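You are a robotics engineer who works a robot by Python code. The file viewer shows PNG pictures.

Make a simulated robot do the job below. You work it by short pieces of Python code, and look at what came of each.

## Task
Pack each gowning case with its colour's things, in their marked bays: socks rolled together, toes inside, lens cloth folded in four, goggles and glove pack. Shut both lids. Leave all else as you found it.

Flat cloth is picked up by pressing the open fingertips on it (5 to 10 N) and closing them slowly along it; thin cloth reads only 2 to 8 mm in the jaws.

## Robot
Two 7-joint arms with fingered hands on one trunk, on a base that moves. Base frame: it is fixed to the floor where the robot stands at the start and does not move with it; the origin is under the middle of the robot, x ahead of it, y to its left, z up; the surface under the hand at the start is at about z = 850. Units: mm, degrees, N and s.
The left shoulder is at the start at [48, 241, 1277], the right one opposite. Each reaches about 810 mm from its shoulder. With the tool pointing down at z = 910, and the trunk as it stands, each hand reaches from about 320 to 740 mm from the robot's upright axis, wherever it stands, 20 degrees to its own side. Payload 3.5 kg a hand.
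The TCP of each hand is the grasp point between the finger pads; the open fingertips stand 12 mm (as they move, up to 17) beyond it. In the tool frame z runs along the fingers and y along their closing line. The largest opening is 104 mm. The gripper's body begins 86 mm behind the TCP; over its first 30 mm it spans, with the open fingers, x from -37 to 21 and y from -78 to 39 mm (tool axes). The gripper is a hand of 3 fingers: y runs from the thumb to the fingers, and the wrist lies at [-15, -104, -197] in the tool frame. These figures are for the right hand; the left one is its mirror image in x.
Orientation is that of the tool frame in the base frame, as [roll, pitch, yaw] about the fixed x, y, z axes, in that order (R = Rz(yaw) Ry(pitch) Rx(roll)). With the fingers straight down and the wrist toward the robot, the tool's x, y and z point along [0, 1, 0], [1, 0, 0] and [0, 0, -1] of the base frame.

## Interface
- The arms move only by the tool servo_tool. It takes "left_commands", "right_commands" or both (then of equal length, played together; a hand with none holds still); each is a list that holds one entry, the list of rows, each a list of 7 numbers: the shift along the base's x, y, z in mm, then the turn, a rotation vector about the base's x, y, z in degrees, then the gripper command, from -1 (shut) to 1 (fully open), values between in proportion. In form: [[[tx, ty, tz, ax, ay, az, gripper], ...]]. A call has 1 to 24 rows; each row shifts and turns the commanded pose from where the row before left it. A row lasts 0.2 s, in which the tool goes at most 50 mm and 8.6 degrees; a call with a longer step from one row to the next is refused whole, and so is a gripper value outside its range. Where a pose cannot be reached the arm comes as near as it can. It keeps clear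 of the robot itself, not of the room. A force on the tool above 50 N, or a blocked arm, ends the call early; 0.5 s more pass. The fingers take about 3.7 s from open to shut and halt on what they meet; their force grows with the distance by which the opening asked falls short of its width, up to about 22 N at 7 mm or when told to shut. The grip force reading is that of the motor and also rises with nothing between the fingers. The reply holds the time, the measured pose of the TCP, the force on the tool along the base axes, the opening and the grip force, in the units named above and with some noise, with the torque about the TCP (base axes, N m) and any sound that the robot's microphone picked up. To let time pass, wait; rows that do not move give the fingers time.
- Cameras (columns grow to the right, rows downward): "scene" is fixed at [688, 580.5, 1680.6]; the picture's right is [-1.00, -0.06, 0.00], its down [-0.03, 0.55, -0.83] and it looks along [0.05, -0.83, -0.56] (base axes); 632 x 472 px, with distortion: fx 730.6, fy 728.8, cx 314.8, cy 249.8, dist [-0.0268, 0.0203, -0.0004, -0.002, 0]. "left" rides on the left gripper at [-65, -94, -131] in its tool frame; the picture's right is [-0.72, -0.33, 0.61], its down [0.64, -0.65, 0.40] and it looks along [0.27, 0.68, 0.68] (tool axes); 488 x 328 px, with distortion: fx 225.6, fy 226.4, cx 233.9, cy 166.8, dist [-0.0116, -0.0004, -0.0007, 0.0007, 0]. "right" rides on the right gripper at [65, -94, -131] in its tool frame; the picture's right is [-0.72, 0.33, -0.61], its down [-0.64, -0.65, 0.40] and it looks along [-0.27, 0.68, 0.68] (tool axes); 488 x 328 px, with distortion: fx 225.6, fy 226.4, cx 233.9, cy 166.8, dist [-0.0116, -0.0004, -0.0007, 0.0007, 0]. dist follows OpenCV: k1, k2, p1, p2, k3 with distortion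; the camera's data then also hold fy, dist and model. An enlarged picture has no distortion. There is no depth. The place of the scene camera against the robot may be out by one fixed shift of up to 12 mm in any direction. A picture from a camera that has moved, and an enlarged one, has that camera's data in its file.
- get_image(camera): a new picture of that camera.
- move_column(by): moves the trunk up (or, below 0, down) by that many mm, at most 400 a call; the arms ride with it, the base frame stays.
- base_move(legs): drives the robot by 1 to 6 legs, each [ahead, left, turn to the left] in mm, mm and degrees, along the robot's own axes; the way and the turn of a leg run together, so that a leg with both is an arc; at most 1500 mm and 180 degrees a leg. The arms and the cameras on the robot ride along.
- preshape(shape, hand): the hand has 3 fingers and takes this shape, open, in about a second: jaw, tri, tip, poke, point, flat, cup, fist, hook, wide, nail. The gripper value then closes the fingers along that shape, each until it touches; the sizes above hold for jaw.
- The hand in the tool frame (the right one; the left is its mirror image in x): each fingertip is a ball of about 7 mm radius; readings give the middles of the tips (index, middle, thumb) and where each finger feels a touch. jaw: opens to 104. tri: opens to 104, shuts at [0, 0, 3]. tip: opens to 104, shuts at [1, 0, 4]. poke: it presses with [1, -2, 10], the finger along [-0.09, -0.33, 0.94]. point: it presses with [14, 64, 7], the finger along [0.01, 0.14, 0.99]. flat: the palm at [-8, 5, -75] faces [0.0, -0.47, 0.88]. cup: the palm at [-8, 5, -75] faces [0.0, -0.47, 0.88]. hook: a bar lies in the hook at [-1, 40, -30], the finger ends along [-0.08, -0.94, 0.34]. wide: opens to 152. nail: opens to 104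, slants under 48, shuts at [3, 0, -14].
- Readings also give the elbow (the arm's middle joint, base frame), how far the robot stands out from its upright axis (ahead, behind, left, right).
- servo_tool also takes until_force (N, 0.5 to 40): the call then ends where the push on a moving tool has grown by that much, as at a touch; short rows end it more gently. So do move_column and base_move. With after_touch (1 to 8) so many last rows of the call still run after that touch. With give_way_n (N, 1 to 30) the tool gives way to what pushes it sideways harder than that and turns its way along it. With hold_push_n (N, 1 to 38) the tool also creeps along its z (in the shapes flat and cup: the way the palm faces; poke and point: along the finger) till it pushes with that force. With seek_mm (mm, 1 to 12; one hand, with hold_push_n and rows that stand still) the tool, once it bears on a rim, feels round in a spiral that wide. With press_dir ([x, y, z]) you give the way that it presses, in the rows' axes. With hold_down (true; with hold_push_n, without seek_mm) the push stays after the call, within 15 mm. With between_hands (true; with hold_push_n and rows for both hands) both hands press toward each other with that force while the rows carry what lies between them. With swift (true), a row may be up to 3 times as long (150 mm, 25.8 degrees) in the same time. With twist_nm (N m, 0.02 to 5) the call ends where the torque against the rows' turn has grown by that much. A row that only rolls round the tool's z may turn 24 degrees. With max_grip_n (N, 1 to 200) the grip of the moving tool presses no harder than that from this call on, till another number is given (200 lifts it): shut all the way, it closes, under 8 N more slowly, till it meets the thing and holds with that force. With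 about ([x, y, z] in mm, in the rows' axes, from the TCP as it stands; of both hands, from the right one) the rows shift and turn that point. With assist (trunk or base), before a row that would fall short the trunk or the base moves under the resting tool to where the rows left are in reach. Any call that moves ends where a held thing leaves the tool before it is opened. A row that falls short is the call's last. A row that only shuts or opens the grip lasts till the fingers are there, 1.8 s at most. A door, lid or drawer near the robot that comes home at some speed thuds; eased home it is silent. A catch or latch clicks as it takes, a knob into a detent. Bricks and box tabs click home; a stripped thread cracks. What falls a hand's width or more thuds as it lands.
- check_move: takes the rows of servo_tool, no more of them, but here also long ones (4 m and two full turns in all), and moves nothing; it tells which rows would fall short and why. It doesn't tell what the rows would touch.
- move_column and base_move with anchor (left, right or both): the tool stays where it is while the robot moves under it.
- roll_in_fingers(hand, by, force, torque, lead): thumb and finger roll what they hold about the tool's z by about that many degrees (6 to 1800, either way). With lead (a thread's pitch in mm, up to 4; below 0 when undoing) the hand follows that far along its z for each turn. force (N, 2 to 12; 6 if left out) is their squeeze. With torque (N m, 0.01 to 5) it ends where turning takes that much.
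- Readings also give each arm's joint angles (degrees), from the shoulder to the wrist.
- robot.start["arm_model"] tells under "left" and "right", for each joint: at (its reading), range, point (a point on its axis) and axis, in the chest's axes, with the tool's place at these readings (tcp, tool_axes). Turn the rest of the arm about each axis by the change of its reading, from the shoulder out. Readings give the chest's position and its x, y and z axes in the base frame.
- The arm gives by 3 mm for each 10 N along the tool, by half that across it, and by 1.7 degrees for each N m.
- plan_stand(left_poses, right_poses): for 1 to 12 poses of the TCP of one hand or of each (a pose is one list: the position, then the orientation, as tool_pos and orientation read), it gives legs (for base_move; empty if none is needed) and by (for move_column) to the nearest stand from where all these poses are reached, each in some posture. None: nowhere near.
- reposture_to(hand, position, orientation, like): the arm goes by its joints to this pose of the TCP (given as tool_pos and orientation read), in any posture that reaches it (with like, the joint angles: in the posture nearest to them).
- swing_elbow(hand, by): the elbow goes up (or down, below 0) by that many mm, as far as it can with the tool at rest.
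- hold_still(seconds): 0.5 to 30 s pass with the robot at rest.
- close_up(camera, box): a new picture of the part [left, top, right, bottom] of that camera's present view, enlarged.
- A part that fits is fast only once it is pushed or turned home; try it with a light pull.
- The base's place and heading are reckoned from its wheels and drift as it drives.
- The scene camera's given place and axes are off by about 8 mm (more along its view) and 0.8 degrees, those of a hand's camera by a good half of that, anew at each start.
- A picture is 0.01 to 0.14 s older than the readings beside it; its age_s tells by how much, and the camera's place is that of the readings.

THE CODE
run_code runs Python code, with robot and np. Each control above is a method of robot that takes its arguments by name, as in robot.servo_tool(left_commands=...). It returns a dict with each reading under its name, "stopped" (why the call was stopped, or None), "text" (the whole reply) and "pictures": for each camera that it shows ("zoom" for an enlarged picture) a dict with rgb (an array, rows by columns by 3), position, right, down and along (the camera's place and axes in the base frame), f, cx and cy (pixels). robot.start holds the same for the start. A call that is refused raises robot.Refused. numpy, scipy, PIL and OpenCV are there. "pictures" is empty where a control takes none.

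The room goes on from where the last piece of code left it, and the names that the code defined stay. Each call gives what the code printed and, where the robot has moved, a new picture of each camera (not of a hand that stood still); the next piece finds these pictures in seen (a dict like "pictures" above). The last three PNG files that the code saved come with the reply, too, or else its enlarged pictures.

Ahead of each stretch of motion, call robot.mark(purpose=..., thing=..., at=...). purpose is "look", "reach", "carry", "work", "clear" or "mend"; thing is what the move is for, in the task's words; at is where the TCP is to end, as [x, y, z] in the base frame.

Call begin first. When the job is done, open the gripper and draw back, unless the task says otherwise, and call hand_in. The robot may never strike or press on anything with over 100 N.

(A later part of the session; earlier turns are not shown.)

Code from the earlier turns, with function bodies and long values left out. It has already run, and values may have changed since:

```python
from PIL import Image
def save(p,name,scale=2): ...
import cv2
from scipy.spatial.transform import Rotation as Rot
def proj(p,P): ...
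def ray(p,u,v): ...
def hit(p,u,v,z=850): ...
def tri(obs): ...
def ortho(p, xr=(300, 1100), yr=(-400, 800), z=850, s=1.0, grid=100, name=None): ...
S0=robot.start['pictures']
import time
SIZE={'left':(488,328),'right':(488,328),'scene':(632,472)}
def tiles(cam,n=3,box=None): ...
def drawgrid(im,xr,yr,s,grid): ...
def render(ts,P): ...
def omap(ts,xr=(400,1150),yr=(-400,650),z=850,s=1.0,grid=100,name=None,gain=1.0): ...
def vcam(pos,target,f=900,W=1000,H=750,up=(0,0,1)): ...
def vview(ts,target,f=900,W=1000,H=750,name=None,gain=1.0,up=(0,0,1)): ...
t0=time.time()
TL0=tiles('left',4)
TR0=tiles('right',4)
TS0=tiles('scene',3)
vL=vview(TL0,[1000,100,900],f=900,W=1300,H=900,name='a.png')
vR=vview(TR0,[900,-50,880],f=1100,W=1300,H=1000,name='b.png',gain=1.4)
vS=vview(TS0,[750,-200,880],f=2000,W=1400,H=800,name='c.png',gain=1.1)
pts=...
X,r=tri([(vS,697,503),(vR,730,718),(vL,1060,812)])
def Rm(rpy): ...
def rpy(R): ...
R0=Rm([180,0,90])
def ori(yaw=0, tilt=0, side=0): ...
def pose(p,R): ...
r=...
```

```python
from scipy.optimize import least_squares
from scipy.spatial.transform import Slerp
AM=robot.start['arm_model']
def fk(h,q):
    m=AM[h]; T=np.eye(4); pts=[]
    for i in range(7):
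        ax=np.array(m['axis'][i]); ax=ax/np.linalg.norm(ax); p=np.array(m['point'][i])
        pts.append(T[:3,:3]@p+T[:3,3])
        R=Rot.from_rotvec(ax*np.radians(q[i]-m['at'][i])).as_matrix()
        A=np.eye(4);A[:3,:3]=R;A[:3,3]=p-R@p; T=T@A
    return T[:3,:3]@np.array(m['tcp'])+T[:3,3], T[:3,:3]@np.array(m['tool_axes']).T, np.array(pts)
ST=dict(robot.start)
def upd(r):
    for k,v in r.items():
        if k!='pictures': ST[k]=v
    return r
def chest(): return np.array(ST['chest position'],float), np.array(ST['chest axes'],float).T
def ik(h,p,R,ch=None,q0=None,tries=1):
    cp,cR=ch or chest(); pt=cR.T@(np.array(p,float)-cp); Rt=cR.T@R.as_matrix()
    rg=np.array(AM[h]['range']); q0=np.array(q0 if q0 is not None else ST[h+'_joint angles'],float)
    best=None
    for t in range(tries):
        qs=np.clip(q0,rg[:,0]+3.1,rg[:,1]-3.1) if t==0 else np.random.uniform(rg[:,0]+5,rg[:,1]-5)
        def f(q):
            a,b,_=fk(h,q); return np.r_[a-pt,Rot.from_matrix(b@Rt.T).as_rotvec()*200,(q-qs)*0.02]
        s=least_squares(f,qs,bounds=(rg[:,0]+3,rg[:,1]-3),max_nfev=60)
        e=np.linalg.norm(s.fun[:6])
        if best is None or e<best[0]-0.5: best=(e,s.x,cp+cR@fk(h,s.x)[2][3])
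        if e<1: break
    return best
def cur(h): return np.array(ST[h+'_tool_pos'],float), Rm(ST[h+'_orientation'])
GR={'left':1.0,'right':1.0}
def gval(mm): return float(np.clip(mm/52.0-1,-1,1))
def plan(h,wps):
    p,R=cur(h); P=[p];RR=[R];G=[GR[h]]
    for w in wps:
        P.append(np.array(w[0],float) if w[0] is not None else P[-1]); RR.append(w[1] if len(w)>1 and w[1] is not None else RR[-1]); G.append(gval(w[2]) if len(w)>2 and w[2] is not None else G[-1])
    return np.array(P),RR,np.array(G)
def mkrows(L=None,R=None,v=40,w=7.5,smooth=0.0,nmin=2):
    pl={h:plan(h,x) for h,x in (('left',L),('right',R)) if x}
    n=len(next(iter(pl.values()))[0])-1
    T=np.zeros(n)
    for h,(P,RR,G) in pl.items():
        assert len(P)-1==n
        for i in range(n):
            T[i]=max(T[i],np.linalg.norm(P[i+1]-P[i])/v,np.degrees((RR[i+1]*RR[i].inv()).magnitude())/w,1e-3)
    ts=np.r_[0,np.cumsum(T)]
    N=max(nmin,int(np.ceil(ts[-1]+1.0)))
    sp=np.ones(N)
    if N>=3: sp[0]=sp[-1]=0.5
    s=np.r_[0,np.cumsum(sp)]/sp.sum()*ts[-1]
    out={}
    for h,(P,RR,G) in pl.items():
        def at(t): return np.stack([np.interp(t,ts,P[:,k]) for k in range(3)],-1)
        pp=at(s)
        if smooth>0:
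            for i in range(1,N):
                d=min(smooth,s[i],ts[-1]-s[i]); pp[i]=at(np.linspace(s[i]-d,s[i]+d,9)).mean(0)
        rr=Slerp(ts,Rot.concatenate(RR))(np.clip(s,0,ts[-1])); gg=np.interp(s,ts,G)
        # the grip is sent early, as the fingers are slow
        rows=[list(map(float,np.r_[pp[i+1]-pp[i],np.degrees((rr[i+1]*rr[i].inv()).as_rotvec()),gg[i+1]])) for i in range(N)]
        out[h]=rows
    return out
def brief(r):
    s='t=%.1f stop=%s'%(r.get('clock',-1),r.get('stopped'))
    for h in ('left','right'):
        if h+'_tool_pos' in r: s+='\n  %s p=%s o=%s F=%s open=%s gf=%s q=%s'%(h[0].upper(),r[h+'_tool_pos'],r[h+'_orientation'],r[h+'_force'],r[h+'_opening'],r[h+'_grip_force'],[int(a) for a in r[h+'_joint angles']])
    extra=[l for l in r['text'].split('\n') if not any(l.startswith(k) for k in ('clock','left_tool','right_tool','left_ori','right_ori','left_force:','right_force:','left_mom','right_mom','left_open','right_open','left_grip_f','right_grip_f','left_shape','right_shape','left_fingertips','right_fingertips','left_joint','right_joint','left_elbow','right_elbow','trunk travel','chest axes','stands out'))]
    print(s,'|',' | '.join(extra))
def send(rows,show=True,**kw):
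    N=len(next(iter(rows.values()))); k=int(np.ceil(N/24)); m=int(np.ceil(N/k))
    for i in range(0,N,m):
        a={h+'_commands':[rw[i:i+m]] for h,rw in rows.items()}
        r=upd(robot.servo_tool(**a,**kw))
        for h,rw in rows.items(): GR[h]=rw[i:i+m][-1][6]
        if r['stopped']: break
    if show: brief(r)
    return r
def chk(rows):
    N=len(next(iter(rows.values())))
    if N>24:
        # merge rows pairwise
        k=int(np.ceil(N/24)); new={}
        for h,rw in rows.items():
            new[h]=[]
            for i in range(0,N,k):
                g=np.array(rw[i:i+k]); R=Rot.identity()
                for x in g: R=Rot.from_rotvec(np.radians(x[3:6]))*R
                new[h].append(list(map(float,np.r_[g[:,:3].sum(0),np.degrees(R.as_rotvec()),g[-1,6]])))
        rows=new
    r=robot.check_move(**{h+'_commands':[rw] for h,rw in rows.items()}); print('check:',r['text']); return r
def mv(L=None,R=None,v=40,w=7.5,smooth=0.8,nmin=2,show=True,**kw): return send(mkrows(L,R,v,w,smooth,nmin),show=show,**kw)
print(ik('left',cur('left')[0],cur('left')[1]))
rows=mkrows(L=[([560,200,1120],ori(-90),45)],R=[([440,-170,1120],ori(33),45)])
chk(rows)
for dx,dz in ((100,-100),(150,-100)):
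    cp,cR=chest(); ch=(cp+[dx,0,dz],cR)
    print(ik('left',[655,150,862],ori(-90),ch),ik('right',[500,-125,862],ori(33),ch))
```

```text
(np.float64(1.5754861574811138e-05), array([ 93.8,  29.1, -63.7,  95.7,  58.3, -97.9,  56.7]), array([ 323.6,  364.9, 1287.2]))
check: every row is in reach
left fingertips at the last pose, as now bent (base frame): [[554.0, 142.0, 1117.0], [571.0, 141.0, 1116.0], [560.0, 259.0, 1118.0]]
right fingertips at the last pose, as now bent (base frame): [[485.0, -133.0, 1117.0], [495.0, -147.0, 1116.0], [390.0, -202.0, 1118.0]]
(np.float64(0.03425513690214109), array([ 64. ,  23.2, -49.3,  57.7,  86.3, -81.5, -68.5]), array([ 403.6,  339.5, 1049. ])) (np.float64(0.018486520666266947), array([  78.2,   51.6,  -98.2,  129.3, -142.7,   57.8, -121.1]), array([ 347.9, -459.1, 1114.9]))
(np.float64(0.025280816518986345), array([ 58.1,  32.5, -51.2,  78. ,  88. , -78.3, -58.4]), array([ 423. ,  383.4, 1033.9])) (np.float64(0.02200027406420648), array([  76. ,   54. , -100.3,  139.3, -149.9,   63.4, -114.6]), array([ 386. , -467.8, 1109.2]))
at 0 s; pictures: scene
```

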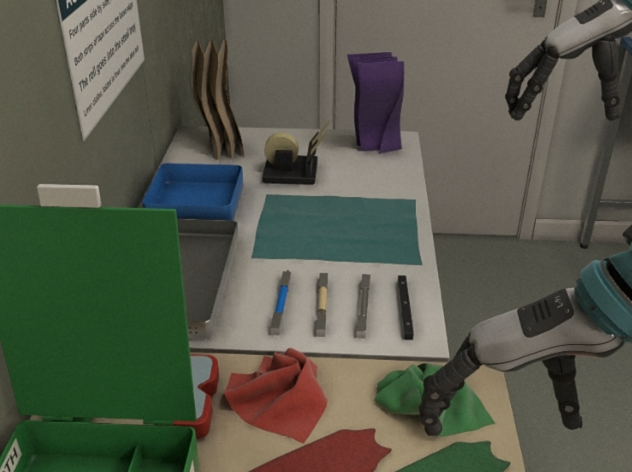

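```python
cp,cR=chest()
def ch_at(x,y,dz=-100): return (cp+[x,y,dz],cR)
for br,q0 in (('flip',[76,54,-100,120,-140,63,-120]),('norm',[60,40,-60,90,70,-80,30])):
    print(br)
    q=q0
    for (p,yaw) in (([660,235,880],33),([790,350,880],50),([820,420,880],90)):
        for tilt in (30,0,-30,-60,-80):
            e,q,el=ik('right',p,ori(yaw,tilt),ch_at(200,400),q0=q)
            print(p,yaw,tilt,round(e,1),q.round(),el.round())
        q=q0
```

```text
flip
[660, 235, 880] 33 30 0.1 [  18.   56.  -39.  125. -161.   31. -145.] [ 313.  -80. 1003.]
[660, 235, 880] 33 0 0.0 [  44.   46.  -47.  118. -133.   71. -157.] [ 405.  -43. 1016.]
[660, 235, 880] 33 -30 0.0 [  61.   29.  -55.   94. -121.  100. -163.] [ 485.   32. 1038.]
[660, 235, 880] 33 -60 5.1 [  85.   13.  -95.   55.  -90.  101. -169.] [ 544.  121. 1125.]
[660, 235, 880] 33 -80 41.8 [  83.    5.  -98.   43.  -89.  112. -169.] [ 544.  164. 1114.]
[790, 350, 880] 50 30 0.0 [  80.   35. -102.   84. -149.    3. -131.] [ 500.    9. 1104.]
[790, 350, 880] 50 0 12.4 [  97.   21. -116.   76.  -90.   30. -169.] [ 539.   78. 1180.]
[790, 350, 880] 50 -30 49.0 [  95.    6. -108.   58.  -90.   63. -169.] [ 550.  157. 1171.]
[790, 350, 880] 50 -60 104.0 [  93.   -6. -109.   44.  -90.   82. -169.] [ 545.  216. 1160.]
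[790, 350, 880] 50 -80 146.6 [  91.  -10. -111.   39.  -90.   93. -169.] [ 539.  239. 1152.]
[820, 420, 880] 90 30 24.0 [  81.   -3. -130.   11. -161.  -66. -106.] [ 535.  196. 1089.]
[820, 420, 880] 90 0 54.9 [  96.   -1. -144.   38. -161.  -46. -101.] [ 549.  181. 1163.]
[820, 420, 880] 90 -30 142.9 [ 106.    3. -144.   67. -161.  -16. -109.] [ 548.  162. 1215.]
[820, 420, 880] 90 -60 153.7 [ 109.  -20. -144.   66.  -90.   49. -169.] [ 523.  278. 1225.]
[820, 420, 880] 90 -80 181.7 [ 104.  -20. -138.   63.  -98.   66. -169.] [ 524.  281. 1200.]
norm
[660, 235, 880] 33 30 0.0 [ 14.  53. -34. 125.  23. -32.  27.] [305. -71. 989.]
[660, 235, 880] 33 0 0.0 [ 40.  44. -43. 118.  46. -74.  20.] [ 400.  -35. 1002.]
[660, 235, 880] 33 -30 0.0 [  58.   28.  -51.   94.   56. -102.   16.] [ 482.   39. 1028.]
[660, 235, 880] 33 -60 0.0 [  75.   10.  -72.   52.   69. -112.    6.] [ 535.  132. 1085.]
[660, 235, 880] 33 -80 21.0 [  82.  -10. -111.   11.   97. -112.  -12.] [ 530.  239. 1102.]
[790, 350, 880] 50 30 0.0 [ 52.  31. -58.  84.  71. -26. -18.] [ 458.   25. 1005.]
[790, 350, 880] 50 0 0.0 [ 70.  20. -67.  70.  67. -58.  -6.] [ 519.   82. 1067.]
[790, 350, 880] 50 -30 7.7 [ 85. -13. -69.  11.  69. -77. -26.] [ 533.  254. 1139.]
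[790, 350, 880] 50 -60 76.0 [ 84. -18. -73.  11.  59. -90. -22.] [ 523.  280. 1137.]
[790, 350, 880] 50 -80 122.0 [ 84. -20. -89.  12.  67. -97. -22.] [ 517.  290. 1130.]
[820, 420, 880] 90 30 24.0 [ 74.  -3. -51.  11. 116. -69. -98.] [ 535.  196. 1088.]
[820, 420, 880] 90 0 22.6 [ 82. -10. -63.  11.  95. -68. -78.] [ 536.  237. 1126.]
[820, 420, 880] 90 -30 45.2 [ 85. -19. -73.  11.  74. -72. -62.] [ 521.  285. 1141.]
[820, 420, 880] 90 -60 86.2 [ 85. -20. -90.  24.  65. -81. -47.] [ 517.  290. 1131.]
[820, 420, 880] 90 -80 119.4 [ 81. -20. -90.  31.  49. -90. -45.] [ 514.  290. 1115.]
at 0 s; pictures: none, as the robot has not moved
```

```python
e,q,el=ik('right',[455,-150,1170],ori(33),q0=[80,40,-60,100,70,-90,30]); print(e,q,el)
robot.mark(purpose='reach',thing='red sock (toe)',at=[455,-150,1170])
r=upd(robot.reposture_to(hand='right',position=[455,-150,1170],orientation=list(map(float,rpy(ori(33)))),like=list(map(float,q)))); brief(r)
robot.mark(purpose='reach',thing='red sock (cuff)',at=[600,170,1170])
rows=mkrows(L=[([600,170,1170],ori(-85),44)],R=[(None,None,44)])
chk(rows)
r=send(rows)
print(r['text'])
```

```text
0.003789351134600029 [ 80.1  46.6 -53.7 119.9  72.4 -86.8  33.4] [ 268.8 -443.8 1238.2]
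t=5.8 stop=None
  L p=[551.9, 131.1, 1212.5] o=[-179.9, 0.0, 90.0] F=[0.6, 0.2, 0.0] open=103.6 gf=0.1 q=[93, 29, -63, 95, 58, -97, 56]
  R p=[454.7, -150.0, 1170.0] o=[179.8, 0.2, 122.8] F=[-0.1, 0.6, -0.2] open=103.8 gf=0.1 q=[80, 46, -53, 120, 72, -86, 33] | robot x, y, heading: [-0.1, -0.6, 0.3] | chest position: [27.5, 0.0, 1278.9]
check: every row is in reach
left fingertips at the last pose, as now bent (base frame): [[599.0, 111.0, 1168.0], [616.0, 112.0, 1167.0], [595.0, 228.0, 1168.0]]
right fingertips at the last pose, as now bent (base frame): [[500.0, -113.0, 1167.0], [510.0, -127.0, 1166.0], [406.0, -182.0, 1168.0]]
t=8.9 stop=None
  L p=[600.1, 169.6, 1169.9] o=[-179.9, 0.3, 4.8] F=[-0.2, -0.3, -0.1] open=43.8 gf=0.1 q=[92, 18, -53, 37, 94, -95, -63]
  R p=[455.1, -150.0, 1170.1] o=[179.8, 0.2, 122.9] F=[-0.2, 0.5, -0.2] open=43.2 gf=0.0 q=[80, 46, -53, 120, 72, -86, 33] | left joints allow a turn about the tool's z of: [0.0, -180.0] | right joints allow a turn about the tool's z of: [170.0, -180.0] | robot x, y, heading: [-0.1, -0.6, 0.3] | chest position: [27.6, -0.2, 1278.9]
clock: 8.9
left_tool_pos: [600.1, 169.6, 1169.9]
left_orientation: [-179.9, 0.3, 4.8]
left_force: [-0.2, -0.3, -0.1]
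left_moment: [0.03, -0.04, 0.01]
left_opening: 43.8
left_grip_force: 0.1
left_shape: jaw
left_fingertips: [[-6.3, 29.5, 4.1], [10.5, 29.4, 3.8], [0.0, -29.1, 3.1]]
left_joint angles: [92.9, 18.0, -53.3, 37.2, 94.1, -95.7, -63.8]
left_elbow: [342.0, 312.0, 1287.0]
right_tool_pos: [455.1, -150.0, 1170.1]
right_orientation: [179.8, 0.2, 122.9]
right_force: [-0.2, 0.5, -0.2]
right_moment: [-0.07, -0.04, -0.03]
right_opening: 43.2
right_grip_force: 0.0
right_shape: jaw
right_fingertips: [[5.9, 26.9, 4.0], [-11.2, 29.8, 2.6], [0.0, -27.3, 2.5]]
right_joint angles: [80.1, 46.7, -53.8, 120.1, 72.1, -86.7, 33.7]
right_elbow: [269.0, -444.0, 1239.0]
left joints allow a turn about the tool's z of: [0.0, -180.0]
right joints allow a turn about the tool's z of: [170.0, -180.0]
trunk travel left (down, up): [-373.0, 381.0]
robot x, y, heading: [-0.1, -0.6, 0.3]
stands out: [660.0, 240.0, 380.0, 520.0]
chest position: [27.6, -0.2, 1278.9]
chest axes: [[0.9971, 0.0, -0.0765], [0.0, 1.0, 0.0001], [0.0765, -0.0001, 0.9971]]
at 9 s; pictures: scene, right, left
```

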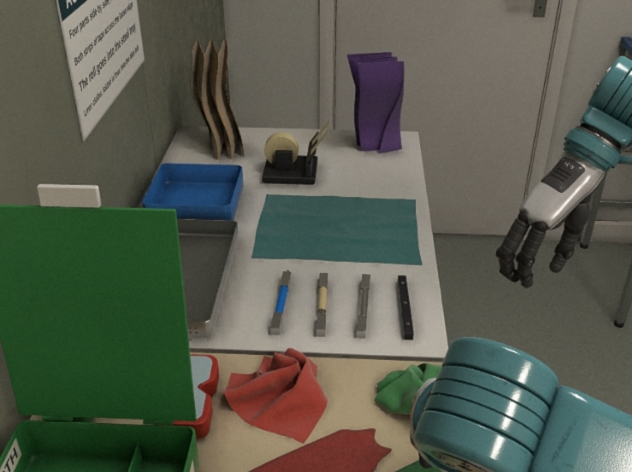

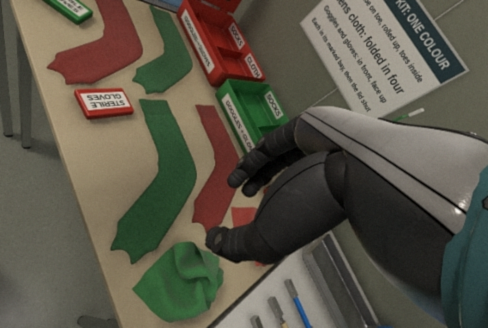

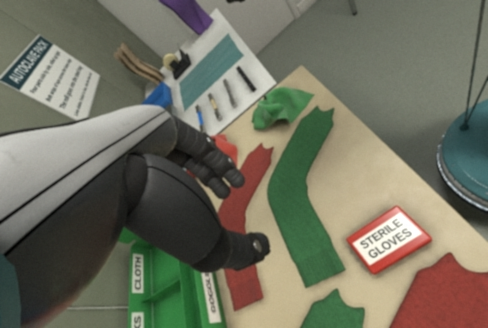

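```python
TL1=tiles('left',4); TR1=tiles('right',4)
c1=vview(TR1,[1100,200,1080],f=1100,W=1300,H=1000,name='a.png',gain=1.3)
omap(TR1,xr=(400,1150),yr=(-380,700),s=1.3,name='b.png',grid=50,gain=1.4)
c2=vview(TL1,[150,0,300],f=700,W=900,H=800,name='c.png',up=(1,0,0))
for uv in ((437,150),(445,130),(440,180),(460,205),(465,110)):
    print(uv,[hit(seen['left'],*uv,z=z)[:2] for z in (50,150,300)])
```

```text
(437, 150) [array([ 113.4, -231.1]), array([ 146.5, -192. ]), array([ 196.2, -133.4])]
(445, 130) [array([  25.3, -292.8]), array([  65.4, -248.8]), array([ 125.6, -182.8])]
(440, 180) [array([ 200.6, -110.1]), array([226.7, -80.7]), array([265.9, -36.6])]
(460, 205) [array([221.6,  11.7]), array([246.1,  31.4]), array([282.7,  60.9])]
(465, 110) [array([ -91.5, -324.1]), array([ -42.1, -277.6]), array([  32.1, -207.8])]
at 9 s; pictures: a.png, b.png, c.png
```

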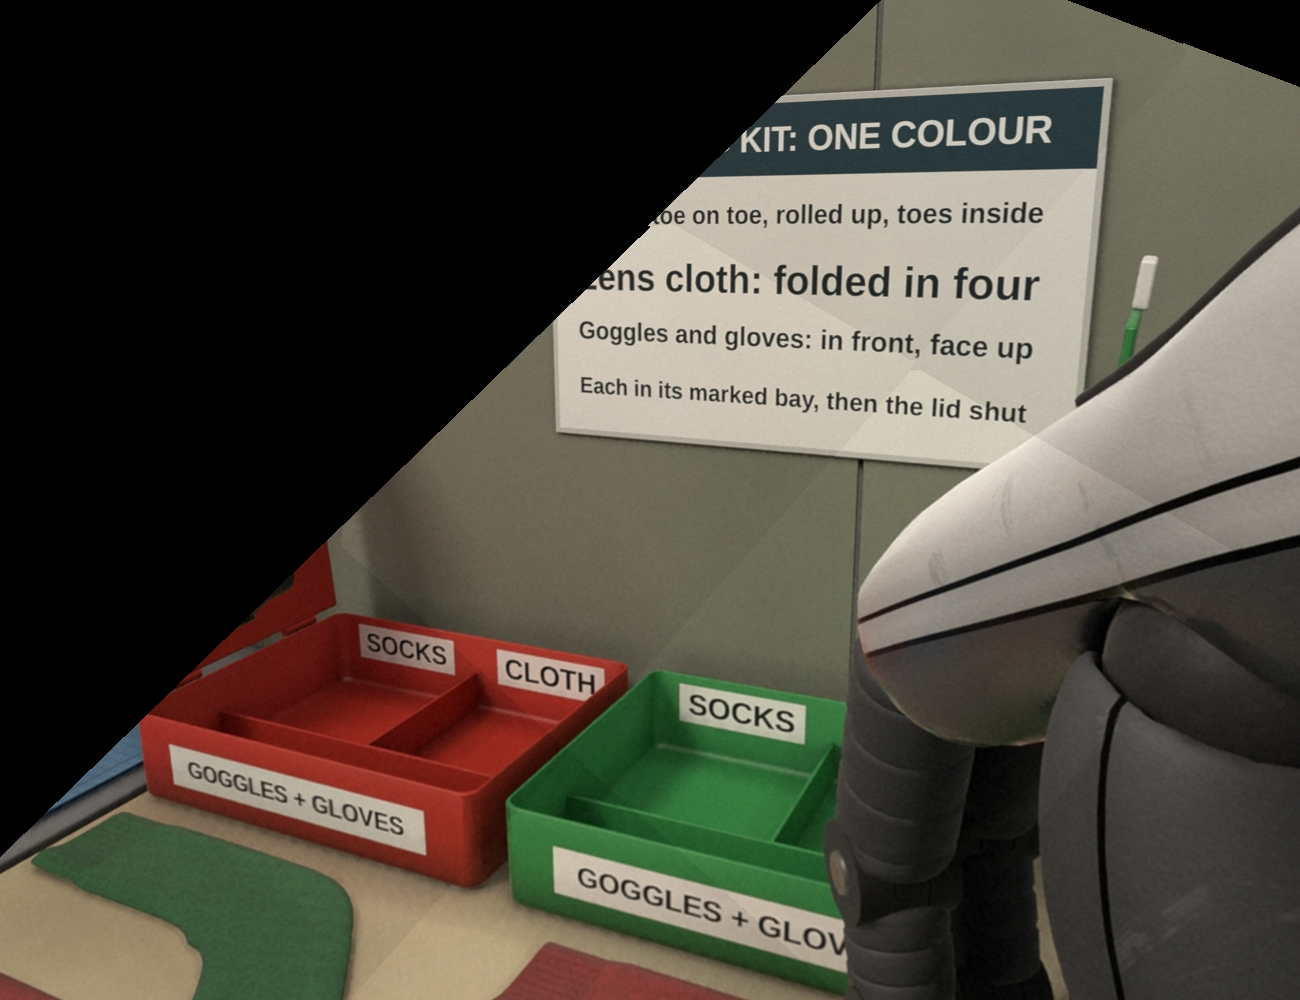

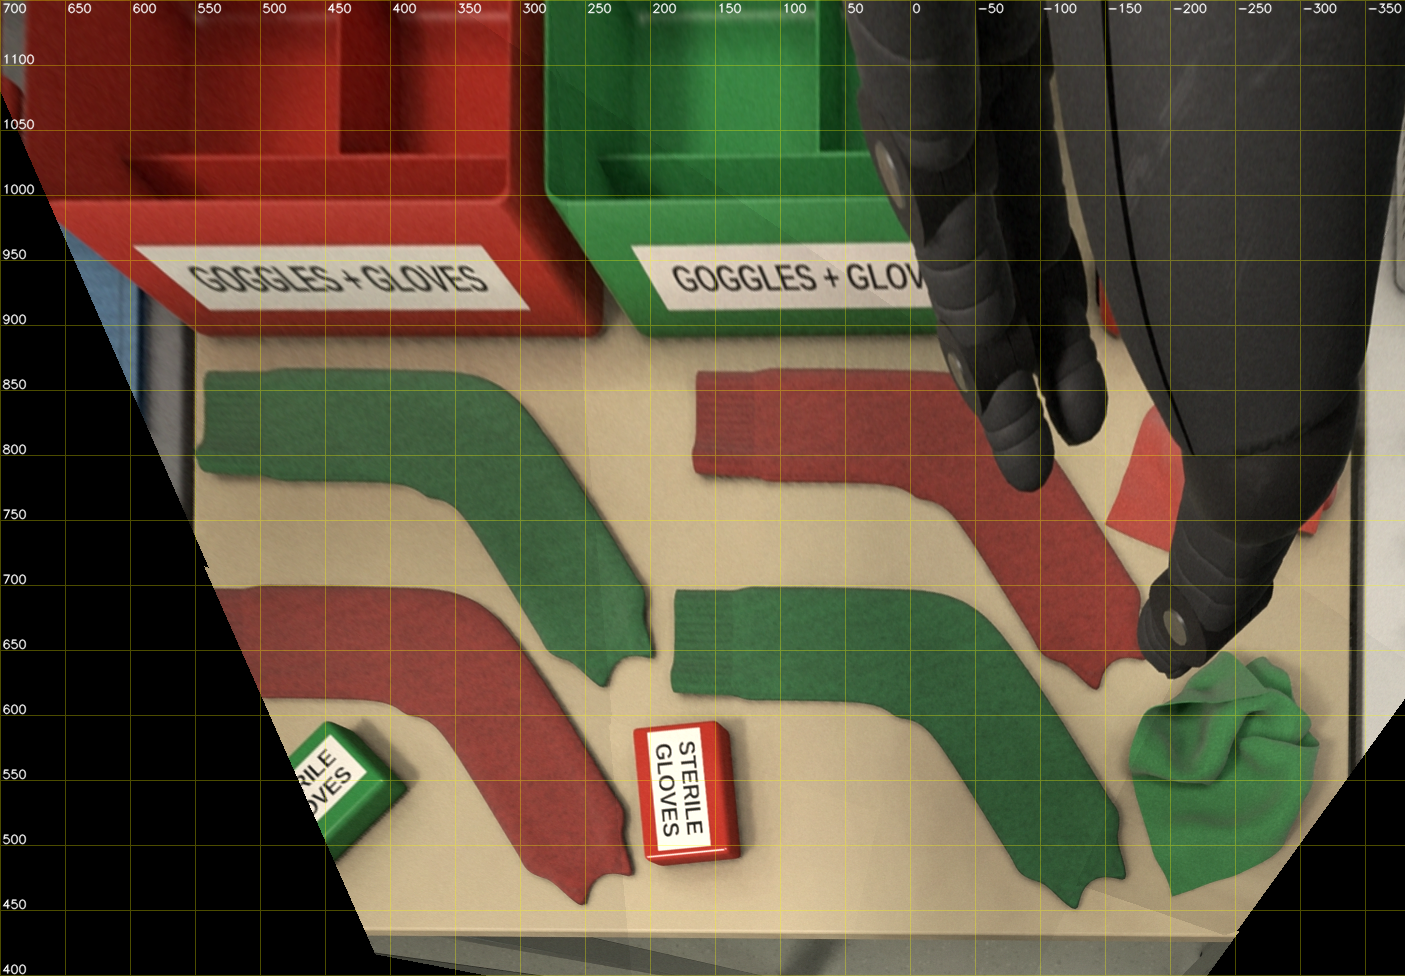

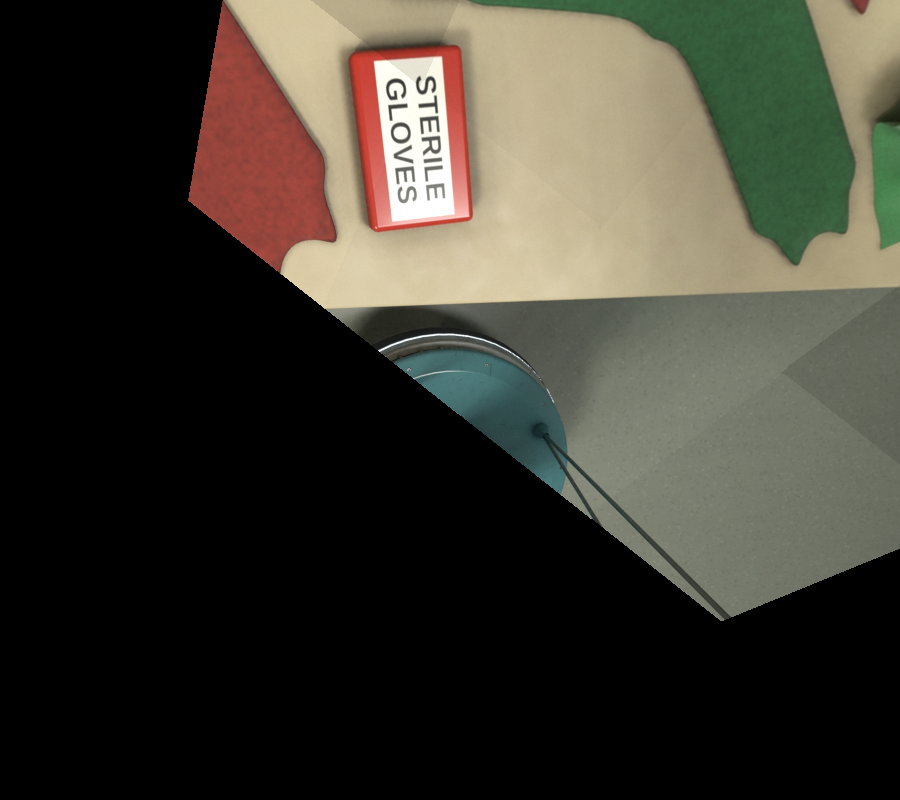

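```python
robot.mark(purpose='reach',thing='red sock',at=[600,170,1050])
r=upd(robot.move_column(by=-120)); print(r['text'])
```

```text
clock: 10.9
left_tool_pos: [598.7, 169.8, 1052.6]
left_orientation: [-179.9, -0.1, 5.1]
left_force: [0.6, -0.3, -0.8]
left_moment: [0.0, 0.08, -0.05]
left_opening: 44.1
left_grip_force: 0.0
left_shape: jaw
left_fingertips: [[-6.3, 29.5, 4.1], [10.5, 29.4, 3.8], [0.1, -30.1, 2.3]]
left_joint angles: [85.3, 18.0, -28.0, 58.4, 75.6, -106.6, -53.3]
left_elbow: [368.0, 321.0, 1108.0]
right_tool_pos: [454.3, -149.9, 1051.5]
right_orientation: [-179.9, 0.0, 122.9]
right_force: [-0.5, 1.2, -0.4]
right_moment: [-0.15, -0.08, -0.07]
right_opening: 43.6
right_grip_force: 0.0
right_shape: jaw
right_fingertips: [[5.4, 29.3, 4.0], [-10.8, 28.8, 3.4], [1.0, -30.3, 3.4]]
right_joint angles: [77.0, 43.6, -41.9, 127.0, 70.4, -96.6, 35.9]
right_elbow: [302.0, -435.0, 1086.0]
trunk travel left (down, up): [-253.0, 501.0]
robot x, y, heading: [-0.2, -0.6, 0.3]
stands out: [660.0, 240.0, 390.0, 510.0]
chest position: [59.4, -0.0, 1159.3]
chest axes: [[0.9859, 0.0, -0.1671], [0.0, 1.0, 0.0], [0.1671, 0.0, 0.9859]]
at 11 s; pictures: scene, right, left
```

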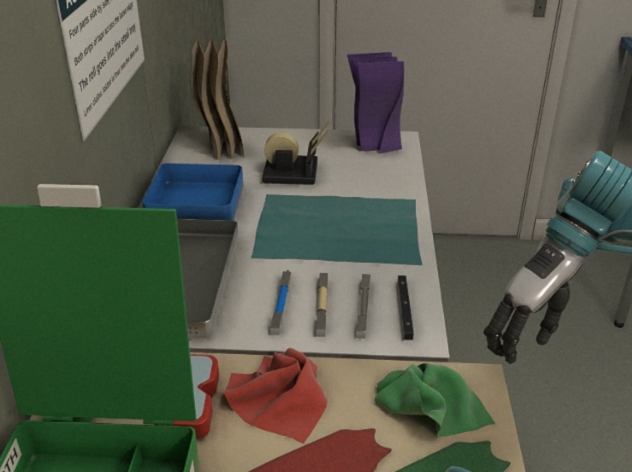

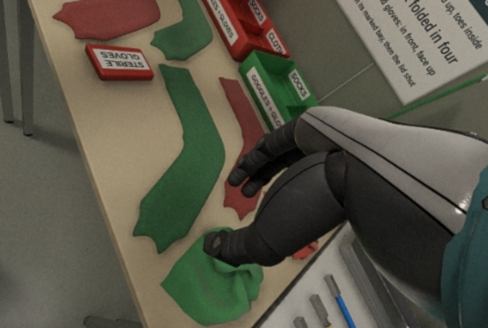

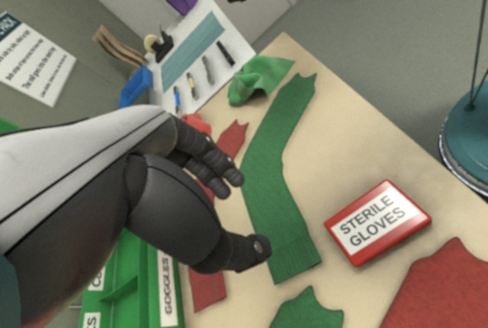

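```python
robot.mark(purpose='reach',thing='red sock',at=[810,170,1052])
r=upd(robot.base_move(legs=[[210,0,0]])); brief(r)
TL=tiles('left',3); TR=tiles('right',3)
omap(TL,xr=(400,1000),yr=(-350,350),s=1.5,name='a.png',grid=50)
omap(TR,xr=(400,1000),yr=(-350,350),s=1.5,name='b.png',grid=50,gain=1.4)
```

```text
t=12.8 stop=None
  L p=[811.0, 172.2, 1050.3] o=[-179.9, 0.1, 5.2] F=[0.2, 0.0, 0.3] open=44.1 gf=0.1 q=[85, 18, -28, 58, 75, -106, -53]
  R p=[667.3, -148.1, 1049.6] o=[-179.9, 0.0, 123.1] F=[-0.1, -0.1, 0.6] open=43.6 gf=0.1 q=[76, 43, -41, 127, 70, -96, 35] | robot x, y, heading: [211.7, 2.4, -0.1] | chest position: [272.3, 0.6, 1159.0]
at 13 s; pictures: scene, right, left, a.png, b.png
```

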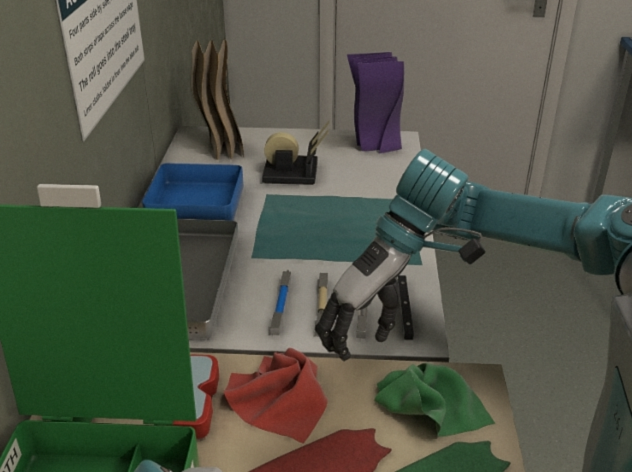

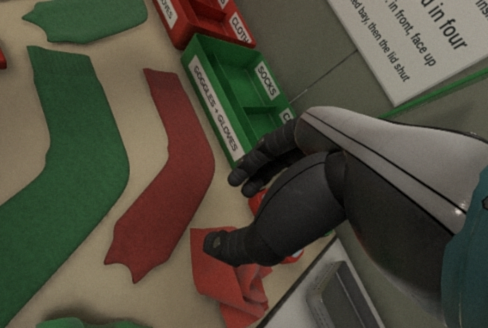

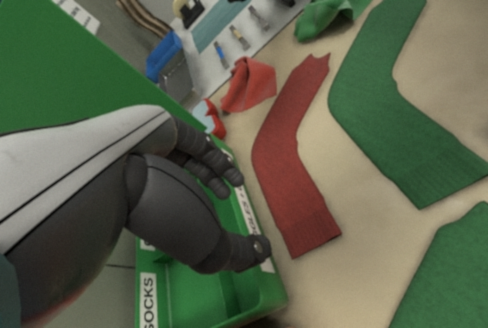

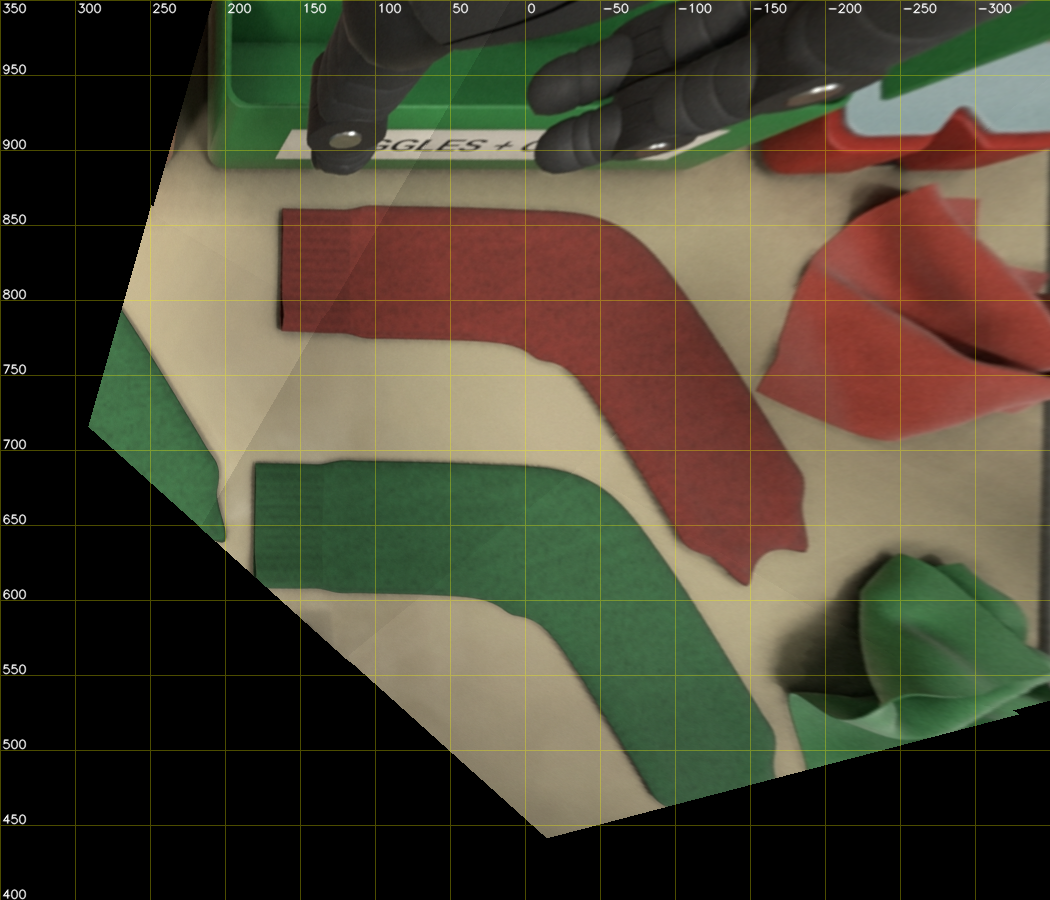

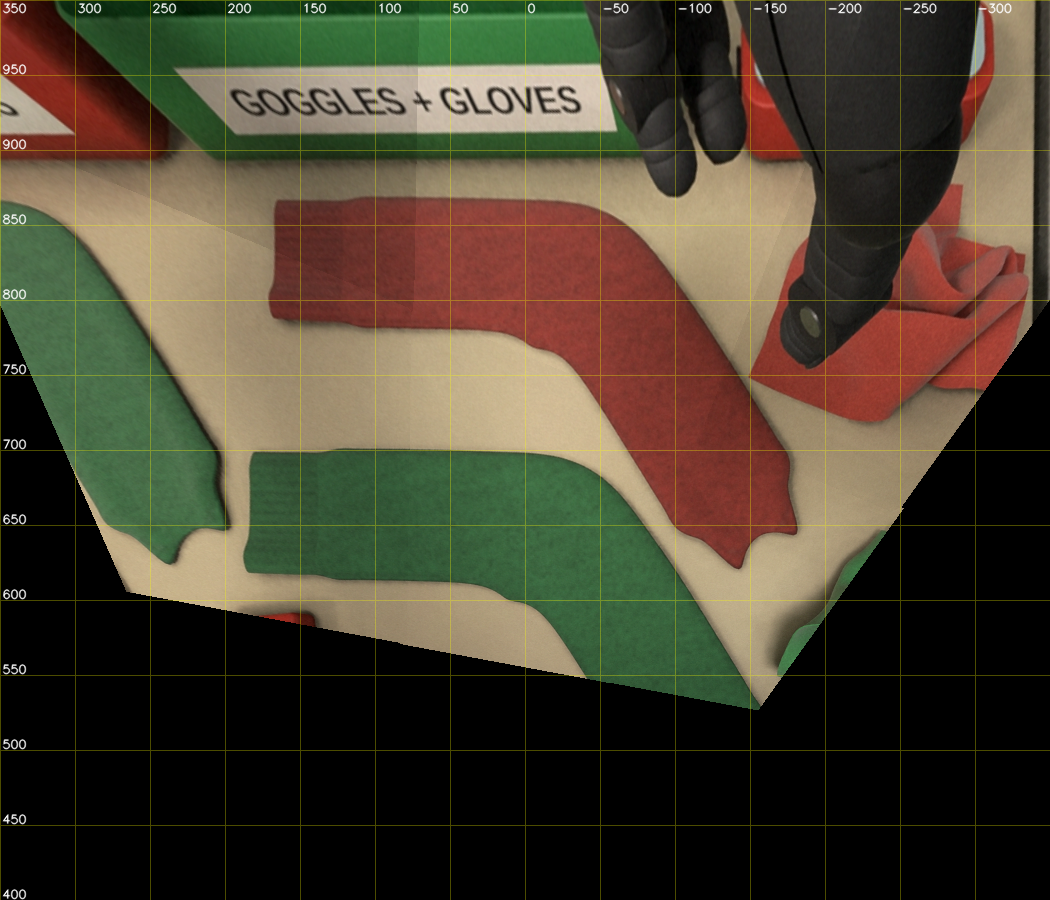

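```python
robot.mark(purpose='reach',thing='red sock',at=[822,126,863])
rows=mkrows(L=[([822,126,920],ori(-90),44),([822,126,870],None,44)],R=[([673,-138,920],ori(33),44),([673,-138,870],None,44)],smooth=0.8)
chk(rows); r=send(rows)
def still(n,hands,g=None):
    return {h:[[0,0,0,0,0,0,GR[h] if g is None else g] for _ in range(n)] for h in hands}
r=send(still(4,['left','right']),hold_push_n=6)
print(r['left_fingertips'],r['right_fingertips'])
```

```text
check: every row is in reach
left fingertips at the last pose, as now bent (base frame): [[816.0, 97.0, 866.0], [833.0, 97.0, 866.0], [822.0, 156.0, 867.0]]
right fingertips at the last pose, as now bent (base frame): [[694.0, -117.0, 866.0], [703.0, -132.0, 866.0], [648.0, -154.0, 867.0]]
t=14.5 stop=None
  L p=[822.0, 125.4, 870.1] o=[-179.9, -0.1, 0.1] F=[0.3, -0.2, -0.4] open=44.1 gf=0.1 q=[71, 11, -32, 48, 69, -90, -70]
  R p=[672.7, -138.6, 869.4] o=[-179.9, 0.0, 123.1] F=[-0.3, 0.5, 0.8] open=43.6 gf=0.0 q=[51, 46, -52, 126, 44, -74, 32] | left joints allow a turn about the tool's z of: [10.0, -180.0] | right joints allow a turn about the tool's z of: [120.0, -210.0] | robot x, y, heading: [212.2, 2.4, -0.1] | chest position: [272.3, 0.6, 1159.1]
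t=15.6 stop=None
  L p=[822.2, 125.8, 863.0] o=[180.0, -0.3, 0.2] F=[-0.6, -0.3, 5.9] open=44.5 gf=0.0 q=[70, 11, -32, 47, 69, -89, -71]
  R p=[673.0, -137.9, 862.9] o=[179.7, 0.1, 123.1] F=[0.4, -0.1, 3.8] open=43.6 gf=0.1 q=[50, 46, -53, 125, 43, -73, 31] | left_mean force: [0.04, -0.2, 1.43] | right_mean force: [0.21, 0.29, 0.93] | left joints allow a turn about the tool's z of: [10.0, -180.0] | right joints allow a turn about the tool's z of: [60.0, -210.0] | robot x, y, heading: [212.2, 2.4, -0.1] | chest position: [271.4, 0.6, 1159.4]
[[-6.3, 29.5, 4.1], [11.4, 28.1, 4.6], [0.1, -30.1, 2.3]] [[5.4, 29.3, 4.0], [-10.8, 28.8, 3.4], [1.0, -30.3, 3.4]]
at 16 s; pictures: scene, right, left
```

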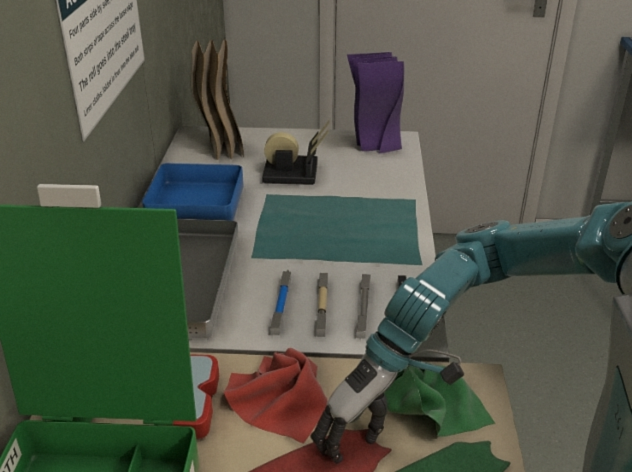

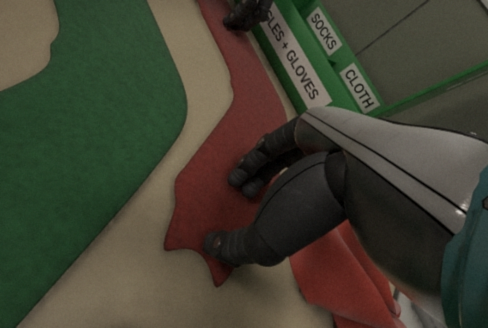

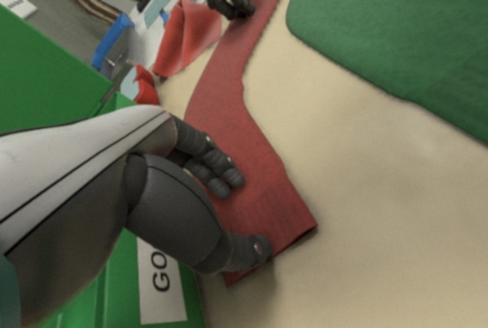

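```python
def closerows(hands,to=-1.0,n=9,extra=2,shift=None):
    out={}
    for h in hands:
        gs=list(np.linspace(GR[h],to,n+1)[1:])+[to]*extra
        sh=np.zeros(3) if shift is None else np.array(shift[h],float)/n
        out[h]=[[*(map(float,sh if i<n else np.zeros(3))),0,0,0,float(g)] for i,g in enumerate(gs)]
    return out
robot.mark(purpose='work',thing='red sock (pinch)',at=[822,126,863])
r=send(closerows(['left','right']),hold_push_n=6)
print(r['left_fingertips'],r['right_fingertips'])
z1=robot.close_up(camera='left',box=[150,110,350,300]); z2=robot.close_up(camera='right',box=[140,110,340,300]); z3=robot.close_up(camera='scene',box=[270,380,420,472])
```

```text
t=19.9 stop=None
  L p=[821.9, 125.0, 862.2] o=[179.8, -0.2, 0.2] F=[0.7, -1.1, 7.0] open=6.3 gf=22.2 q=[70, 11, -32, 47, 69, -89, -71]
  R p=[673.2, -137.2, 862.4] o=[179.6, 0.0, 123.1] F=[-0.3, 1.5, 6.6] open=5.5 gf=21.8 q=[50, 46, -53, 125, 42, -73, 31] | left_mean force: [0.05, -1.06, 5.69] | right_mean force: [0.66, 1.04, 5.85] | left joints allow a turn about the tool's z of: [10.0, -180.0] | right joints allow a turn about the tool's z of: [60.0, -210.0] | robot x, y, heading: [212.2, 2.4, -0.1] | chest position: [271.6, 0.6, 1159.2]
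[[-5.6, 10.9, 2.8], [11.0, 7.5, 2.4], [-1.0, -1.5, 0.5]] [[6.8, 10.6, 4.1], [-11.2, 6.0, 2.3], [0.0, -0.8, -1.7]]
at 20 s; pictures: scene, right, left, 118_zoom.png, 119_zoom.png, 120_zoom.png
```

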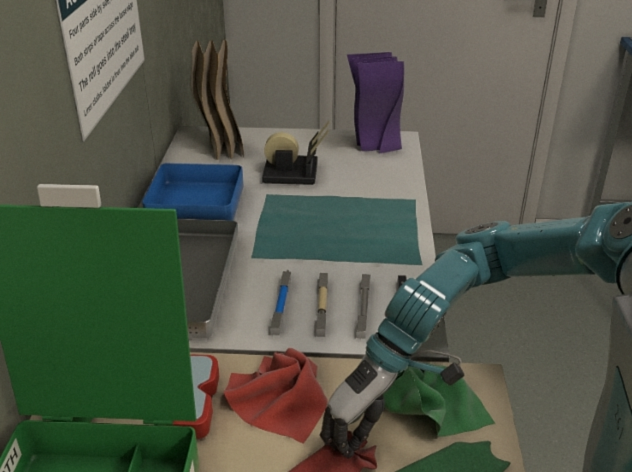

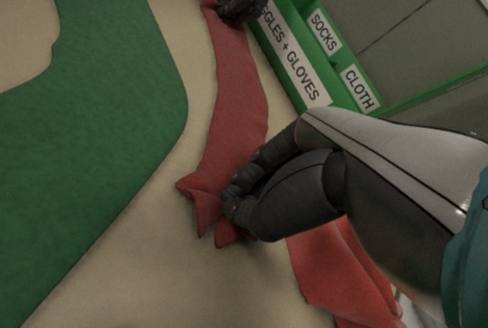

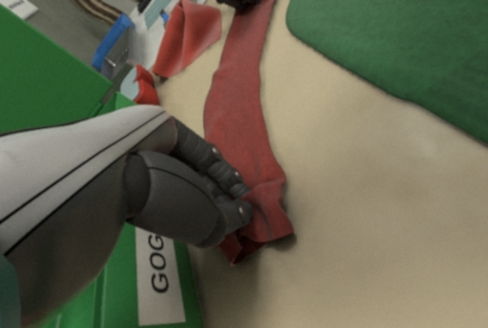

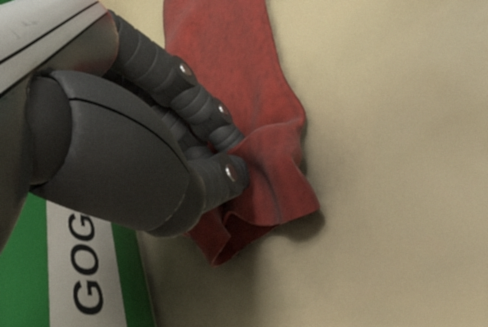

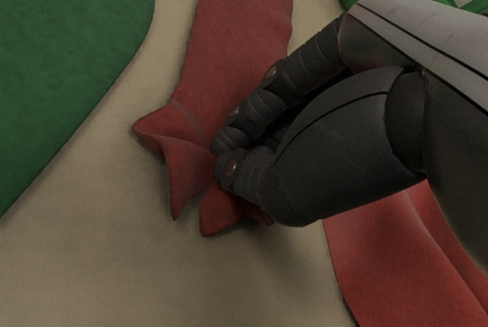

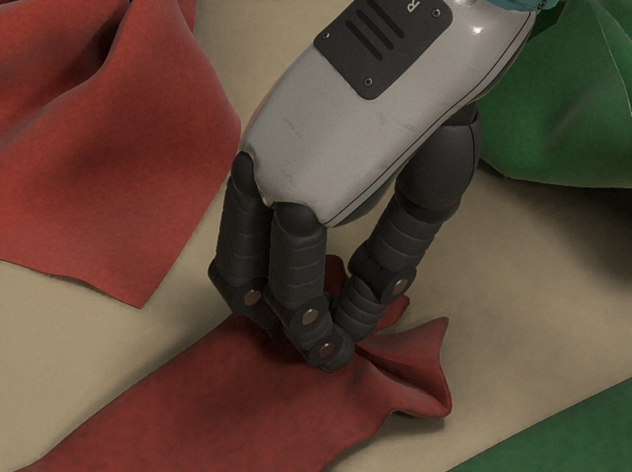

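```python
for uv in ((10,133),(27,145)):
    print(hit(TR1[0],0,0,0)[:0], hit(dict(S0['right'],position=TR1[0]['position'],right=TR1[0]['right'],down=TR1[0]['down'],along=TR1[0]['along']),*uv,z=0))
robot.mark(purpose='carry',thing='red sock',at=[800,105,1030])
r=mv(L=[([820,116,885],),([800,105,1030],)],R=[([678,-133,885],),([668,-127,1030],)],v=35)
z1=robot.close_up(camera='scene',box=[200,250,500,472])
```

```text
[] [433.3 600.9   0. ]
[] [479.7 529.6   0. ]
t=21.8 stop=None
  L p=[799.7, 106.2, 1026.3] o=[-179.9, -0.1, 0.2] F=[-0.4, -0.1, -0.9] open=5.7 gf=21.9 q=[82, 13, -33, 61, 77, -102, -51]
  R p=[667.5, -127.5, 1026.8] o=[180.0, 0.0, 123.1] F=[0.5, 0.8, -0.8] open=3.1 gf=22.4 q=[73, 40, -43, 128, 64, -96, 37] | left joints allow a turn about the tool's z of: [30.0, -190.0] | right joints allow a turn about the tool's z of: [160.0, -200.0] | robot x, y, heading: [212.2, 2.4, -0.1] | chest position: [272.2, 0.7, 1159.7]
at 22 s; pictures: scene, right, left, 123_zoom.png
```

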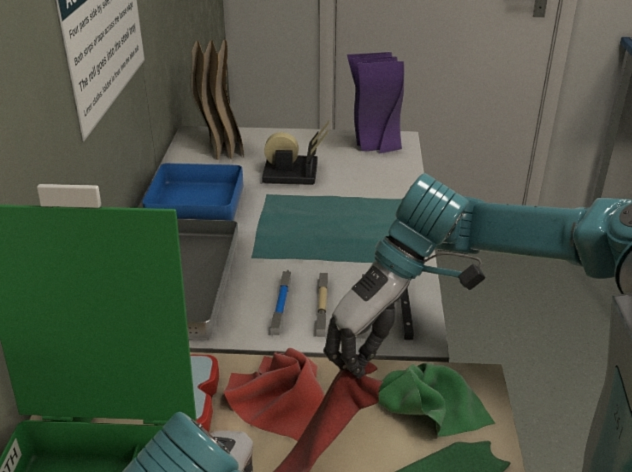

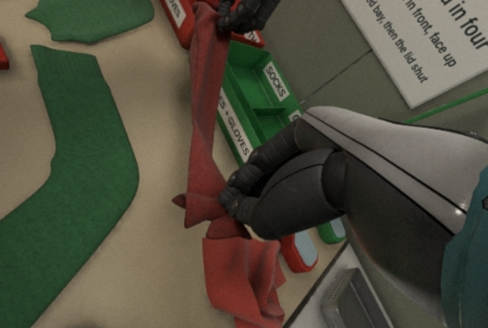

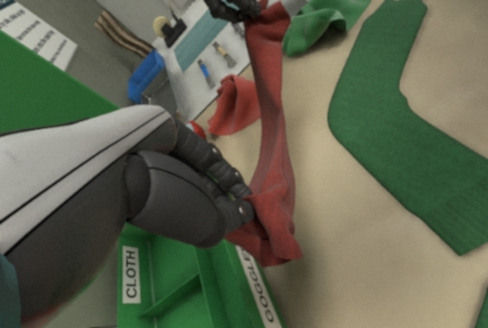

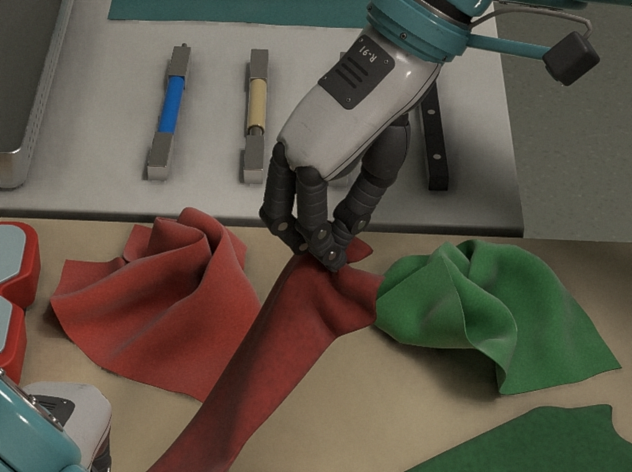

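```python
cp,cR=chest(); b=np.array(ST['robot x, y, heading'])
CH_REL=cp-[b[0],b[1],0]; CH_R=cR.copy()
def ch_base(x,y,hd=0):
    Rz=Rot.from_euler('z',hd,degrees=True).as_matrix()
    return (np.array([x,y,0])+Rz@CH_REL, Rz@CH_R)
stations=[([505,254,875],33),([570,296,880],33),([630,345,885],55),([657,420,885],90),([657,520,885],90)]
for bx,by in ((80,400),(80,500),(120,500),(50,550),(120,600)):
    s='%d %d: '%(bx,by)
    for p,yaw in stations:
        q=[60,40,-55,110,50,-70,10]; 
        s+=' |'
        for tilt in (30,0,-40,-70):
            e,q,el=ik('right',p,ori(yaw,tilt),ch_base(bx,by),q0=q); s+=' %d'%round(e)
    print(s)
for bx,by in ((80,400),(80,250),(120,150),(50,100)):
    s='L %d %d: '%(bx,by)
    for p,yaw in stations:
        q=[70,20,-40,70,70,-90,-70]; 
        s+=' |'
        for tilt in (30,0,-40,-70):
            e,q,el=ik('left',p,ori(yaw-180,tilt),ch_base(bx,by),q0=q); s+=' %d'%round(e)
    print(s)
```

```text
80 400:  | 0 0 0 0 | 0 0 0 6 | 0 0 0 49 | 0 0 13 66 | 0 0 59 121
80 500:  | 0 0 0 0 | 0 0 0 0 | 0 0 0 20 | 0 0 0 19 | 0 0 13 66
120 500:  | 0 0 0 0 | 0 0 0 0 | 0 0 0 0 | 0 0 0 0 | 0 0 0 50
50 550:  | 0 0 0 0 | 0 0 0 3 | 0 0 0 30 | 0 0 0 19 | 0 0 13 56
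120 600:  | 0 0 0 0 | 0 0 0 0 | 0 0 0 0 | 0 0 0 0 | 0 0 0 0
L 80 400:  | 21 0 12 49 | 46 9 0 21 | 31 5 1 32 | 0 0 0 46 | 0 0 0 4
L 80 250:  | 0 0 0 0 | 18 0 0 0 | 20 0 0 0 | 0 0 0 0 | 0 0 0 0
L 120 150:  | 0 0 0 0 | 0 0 0 0 | 1 0 0 0 | 0 0 0 0 | 6 0 0 0
L 50 100:  | 0 0 0 0 | 40 0 0 0 | 54 1 0 0 | 29 0 0 0 | 63 24 0 0
at 22 s; pictures: none, as the robot has not moved
```

```python
omap(TL0,xr=(300,1200),yr=(300,1500),s=0.8,name='a.png',grid=100)
c=vview(TR1,[450,550,500],f=900,W=900,H=800,name='b.png',gain=1.5)
```

```text
at 22 s; pictures: a.png, b.png
```

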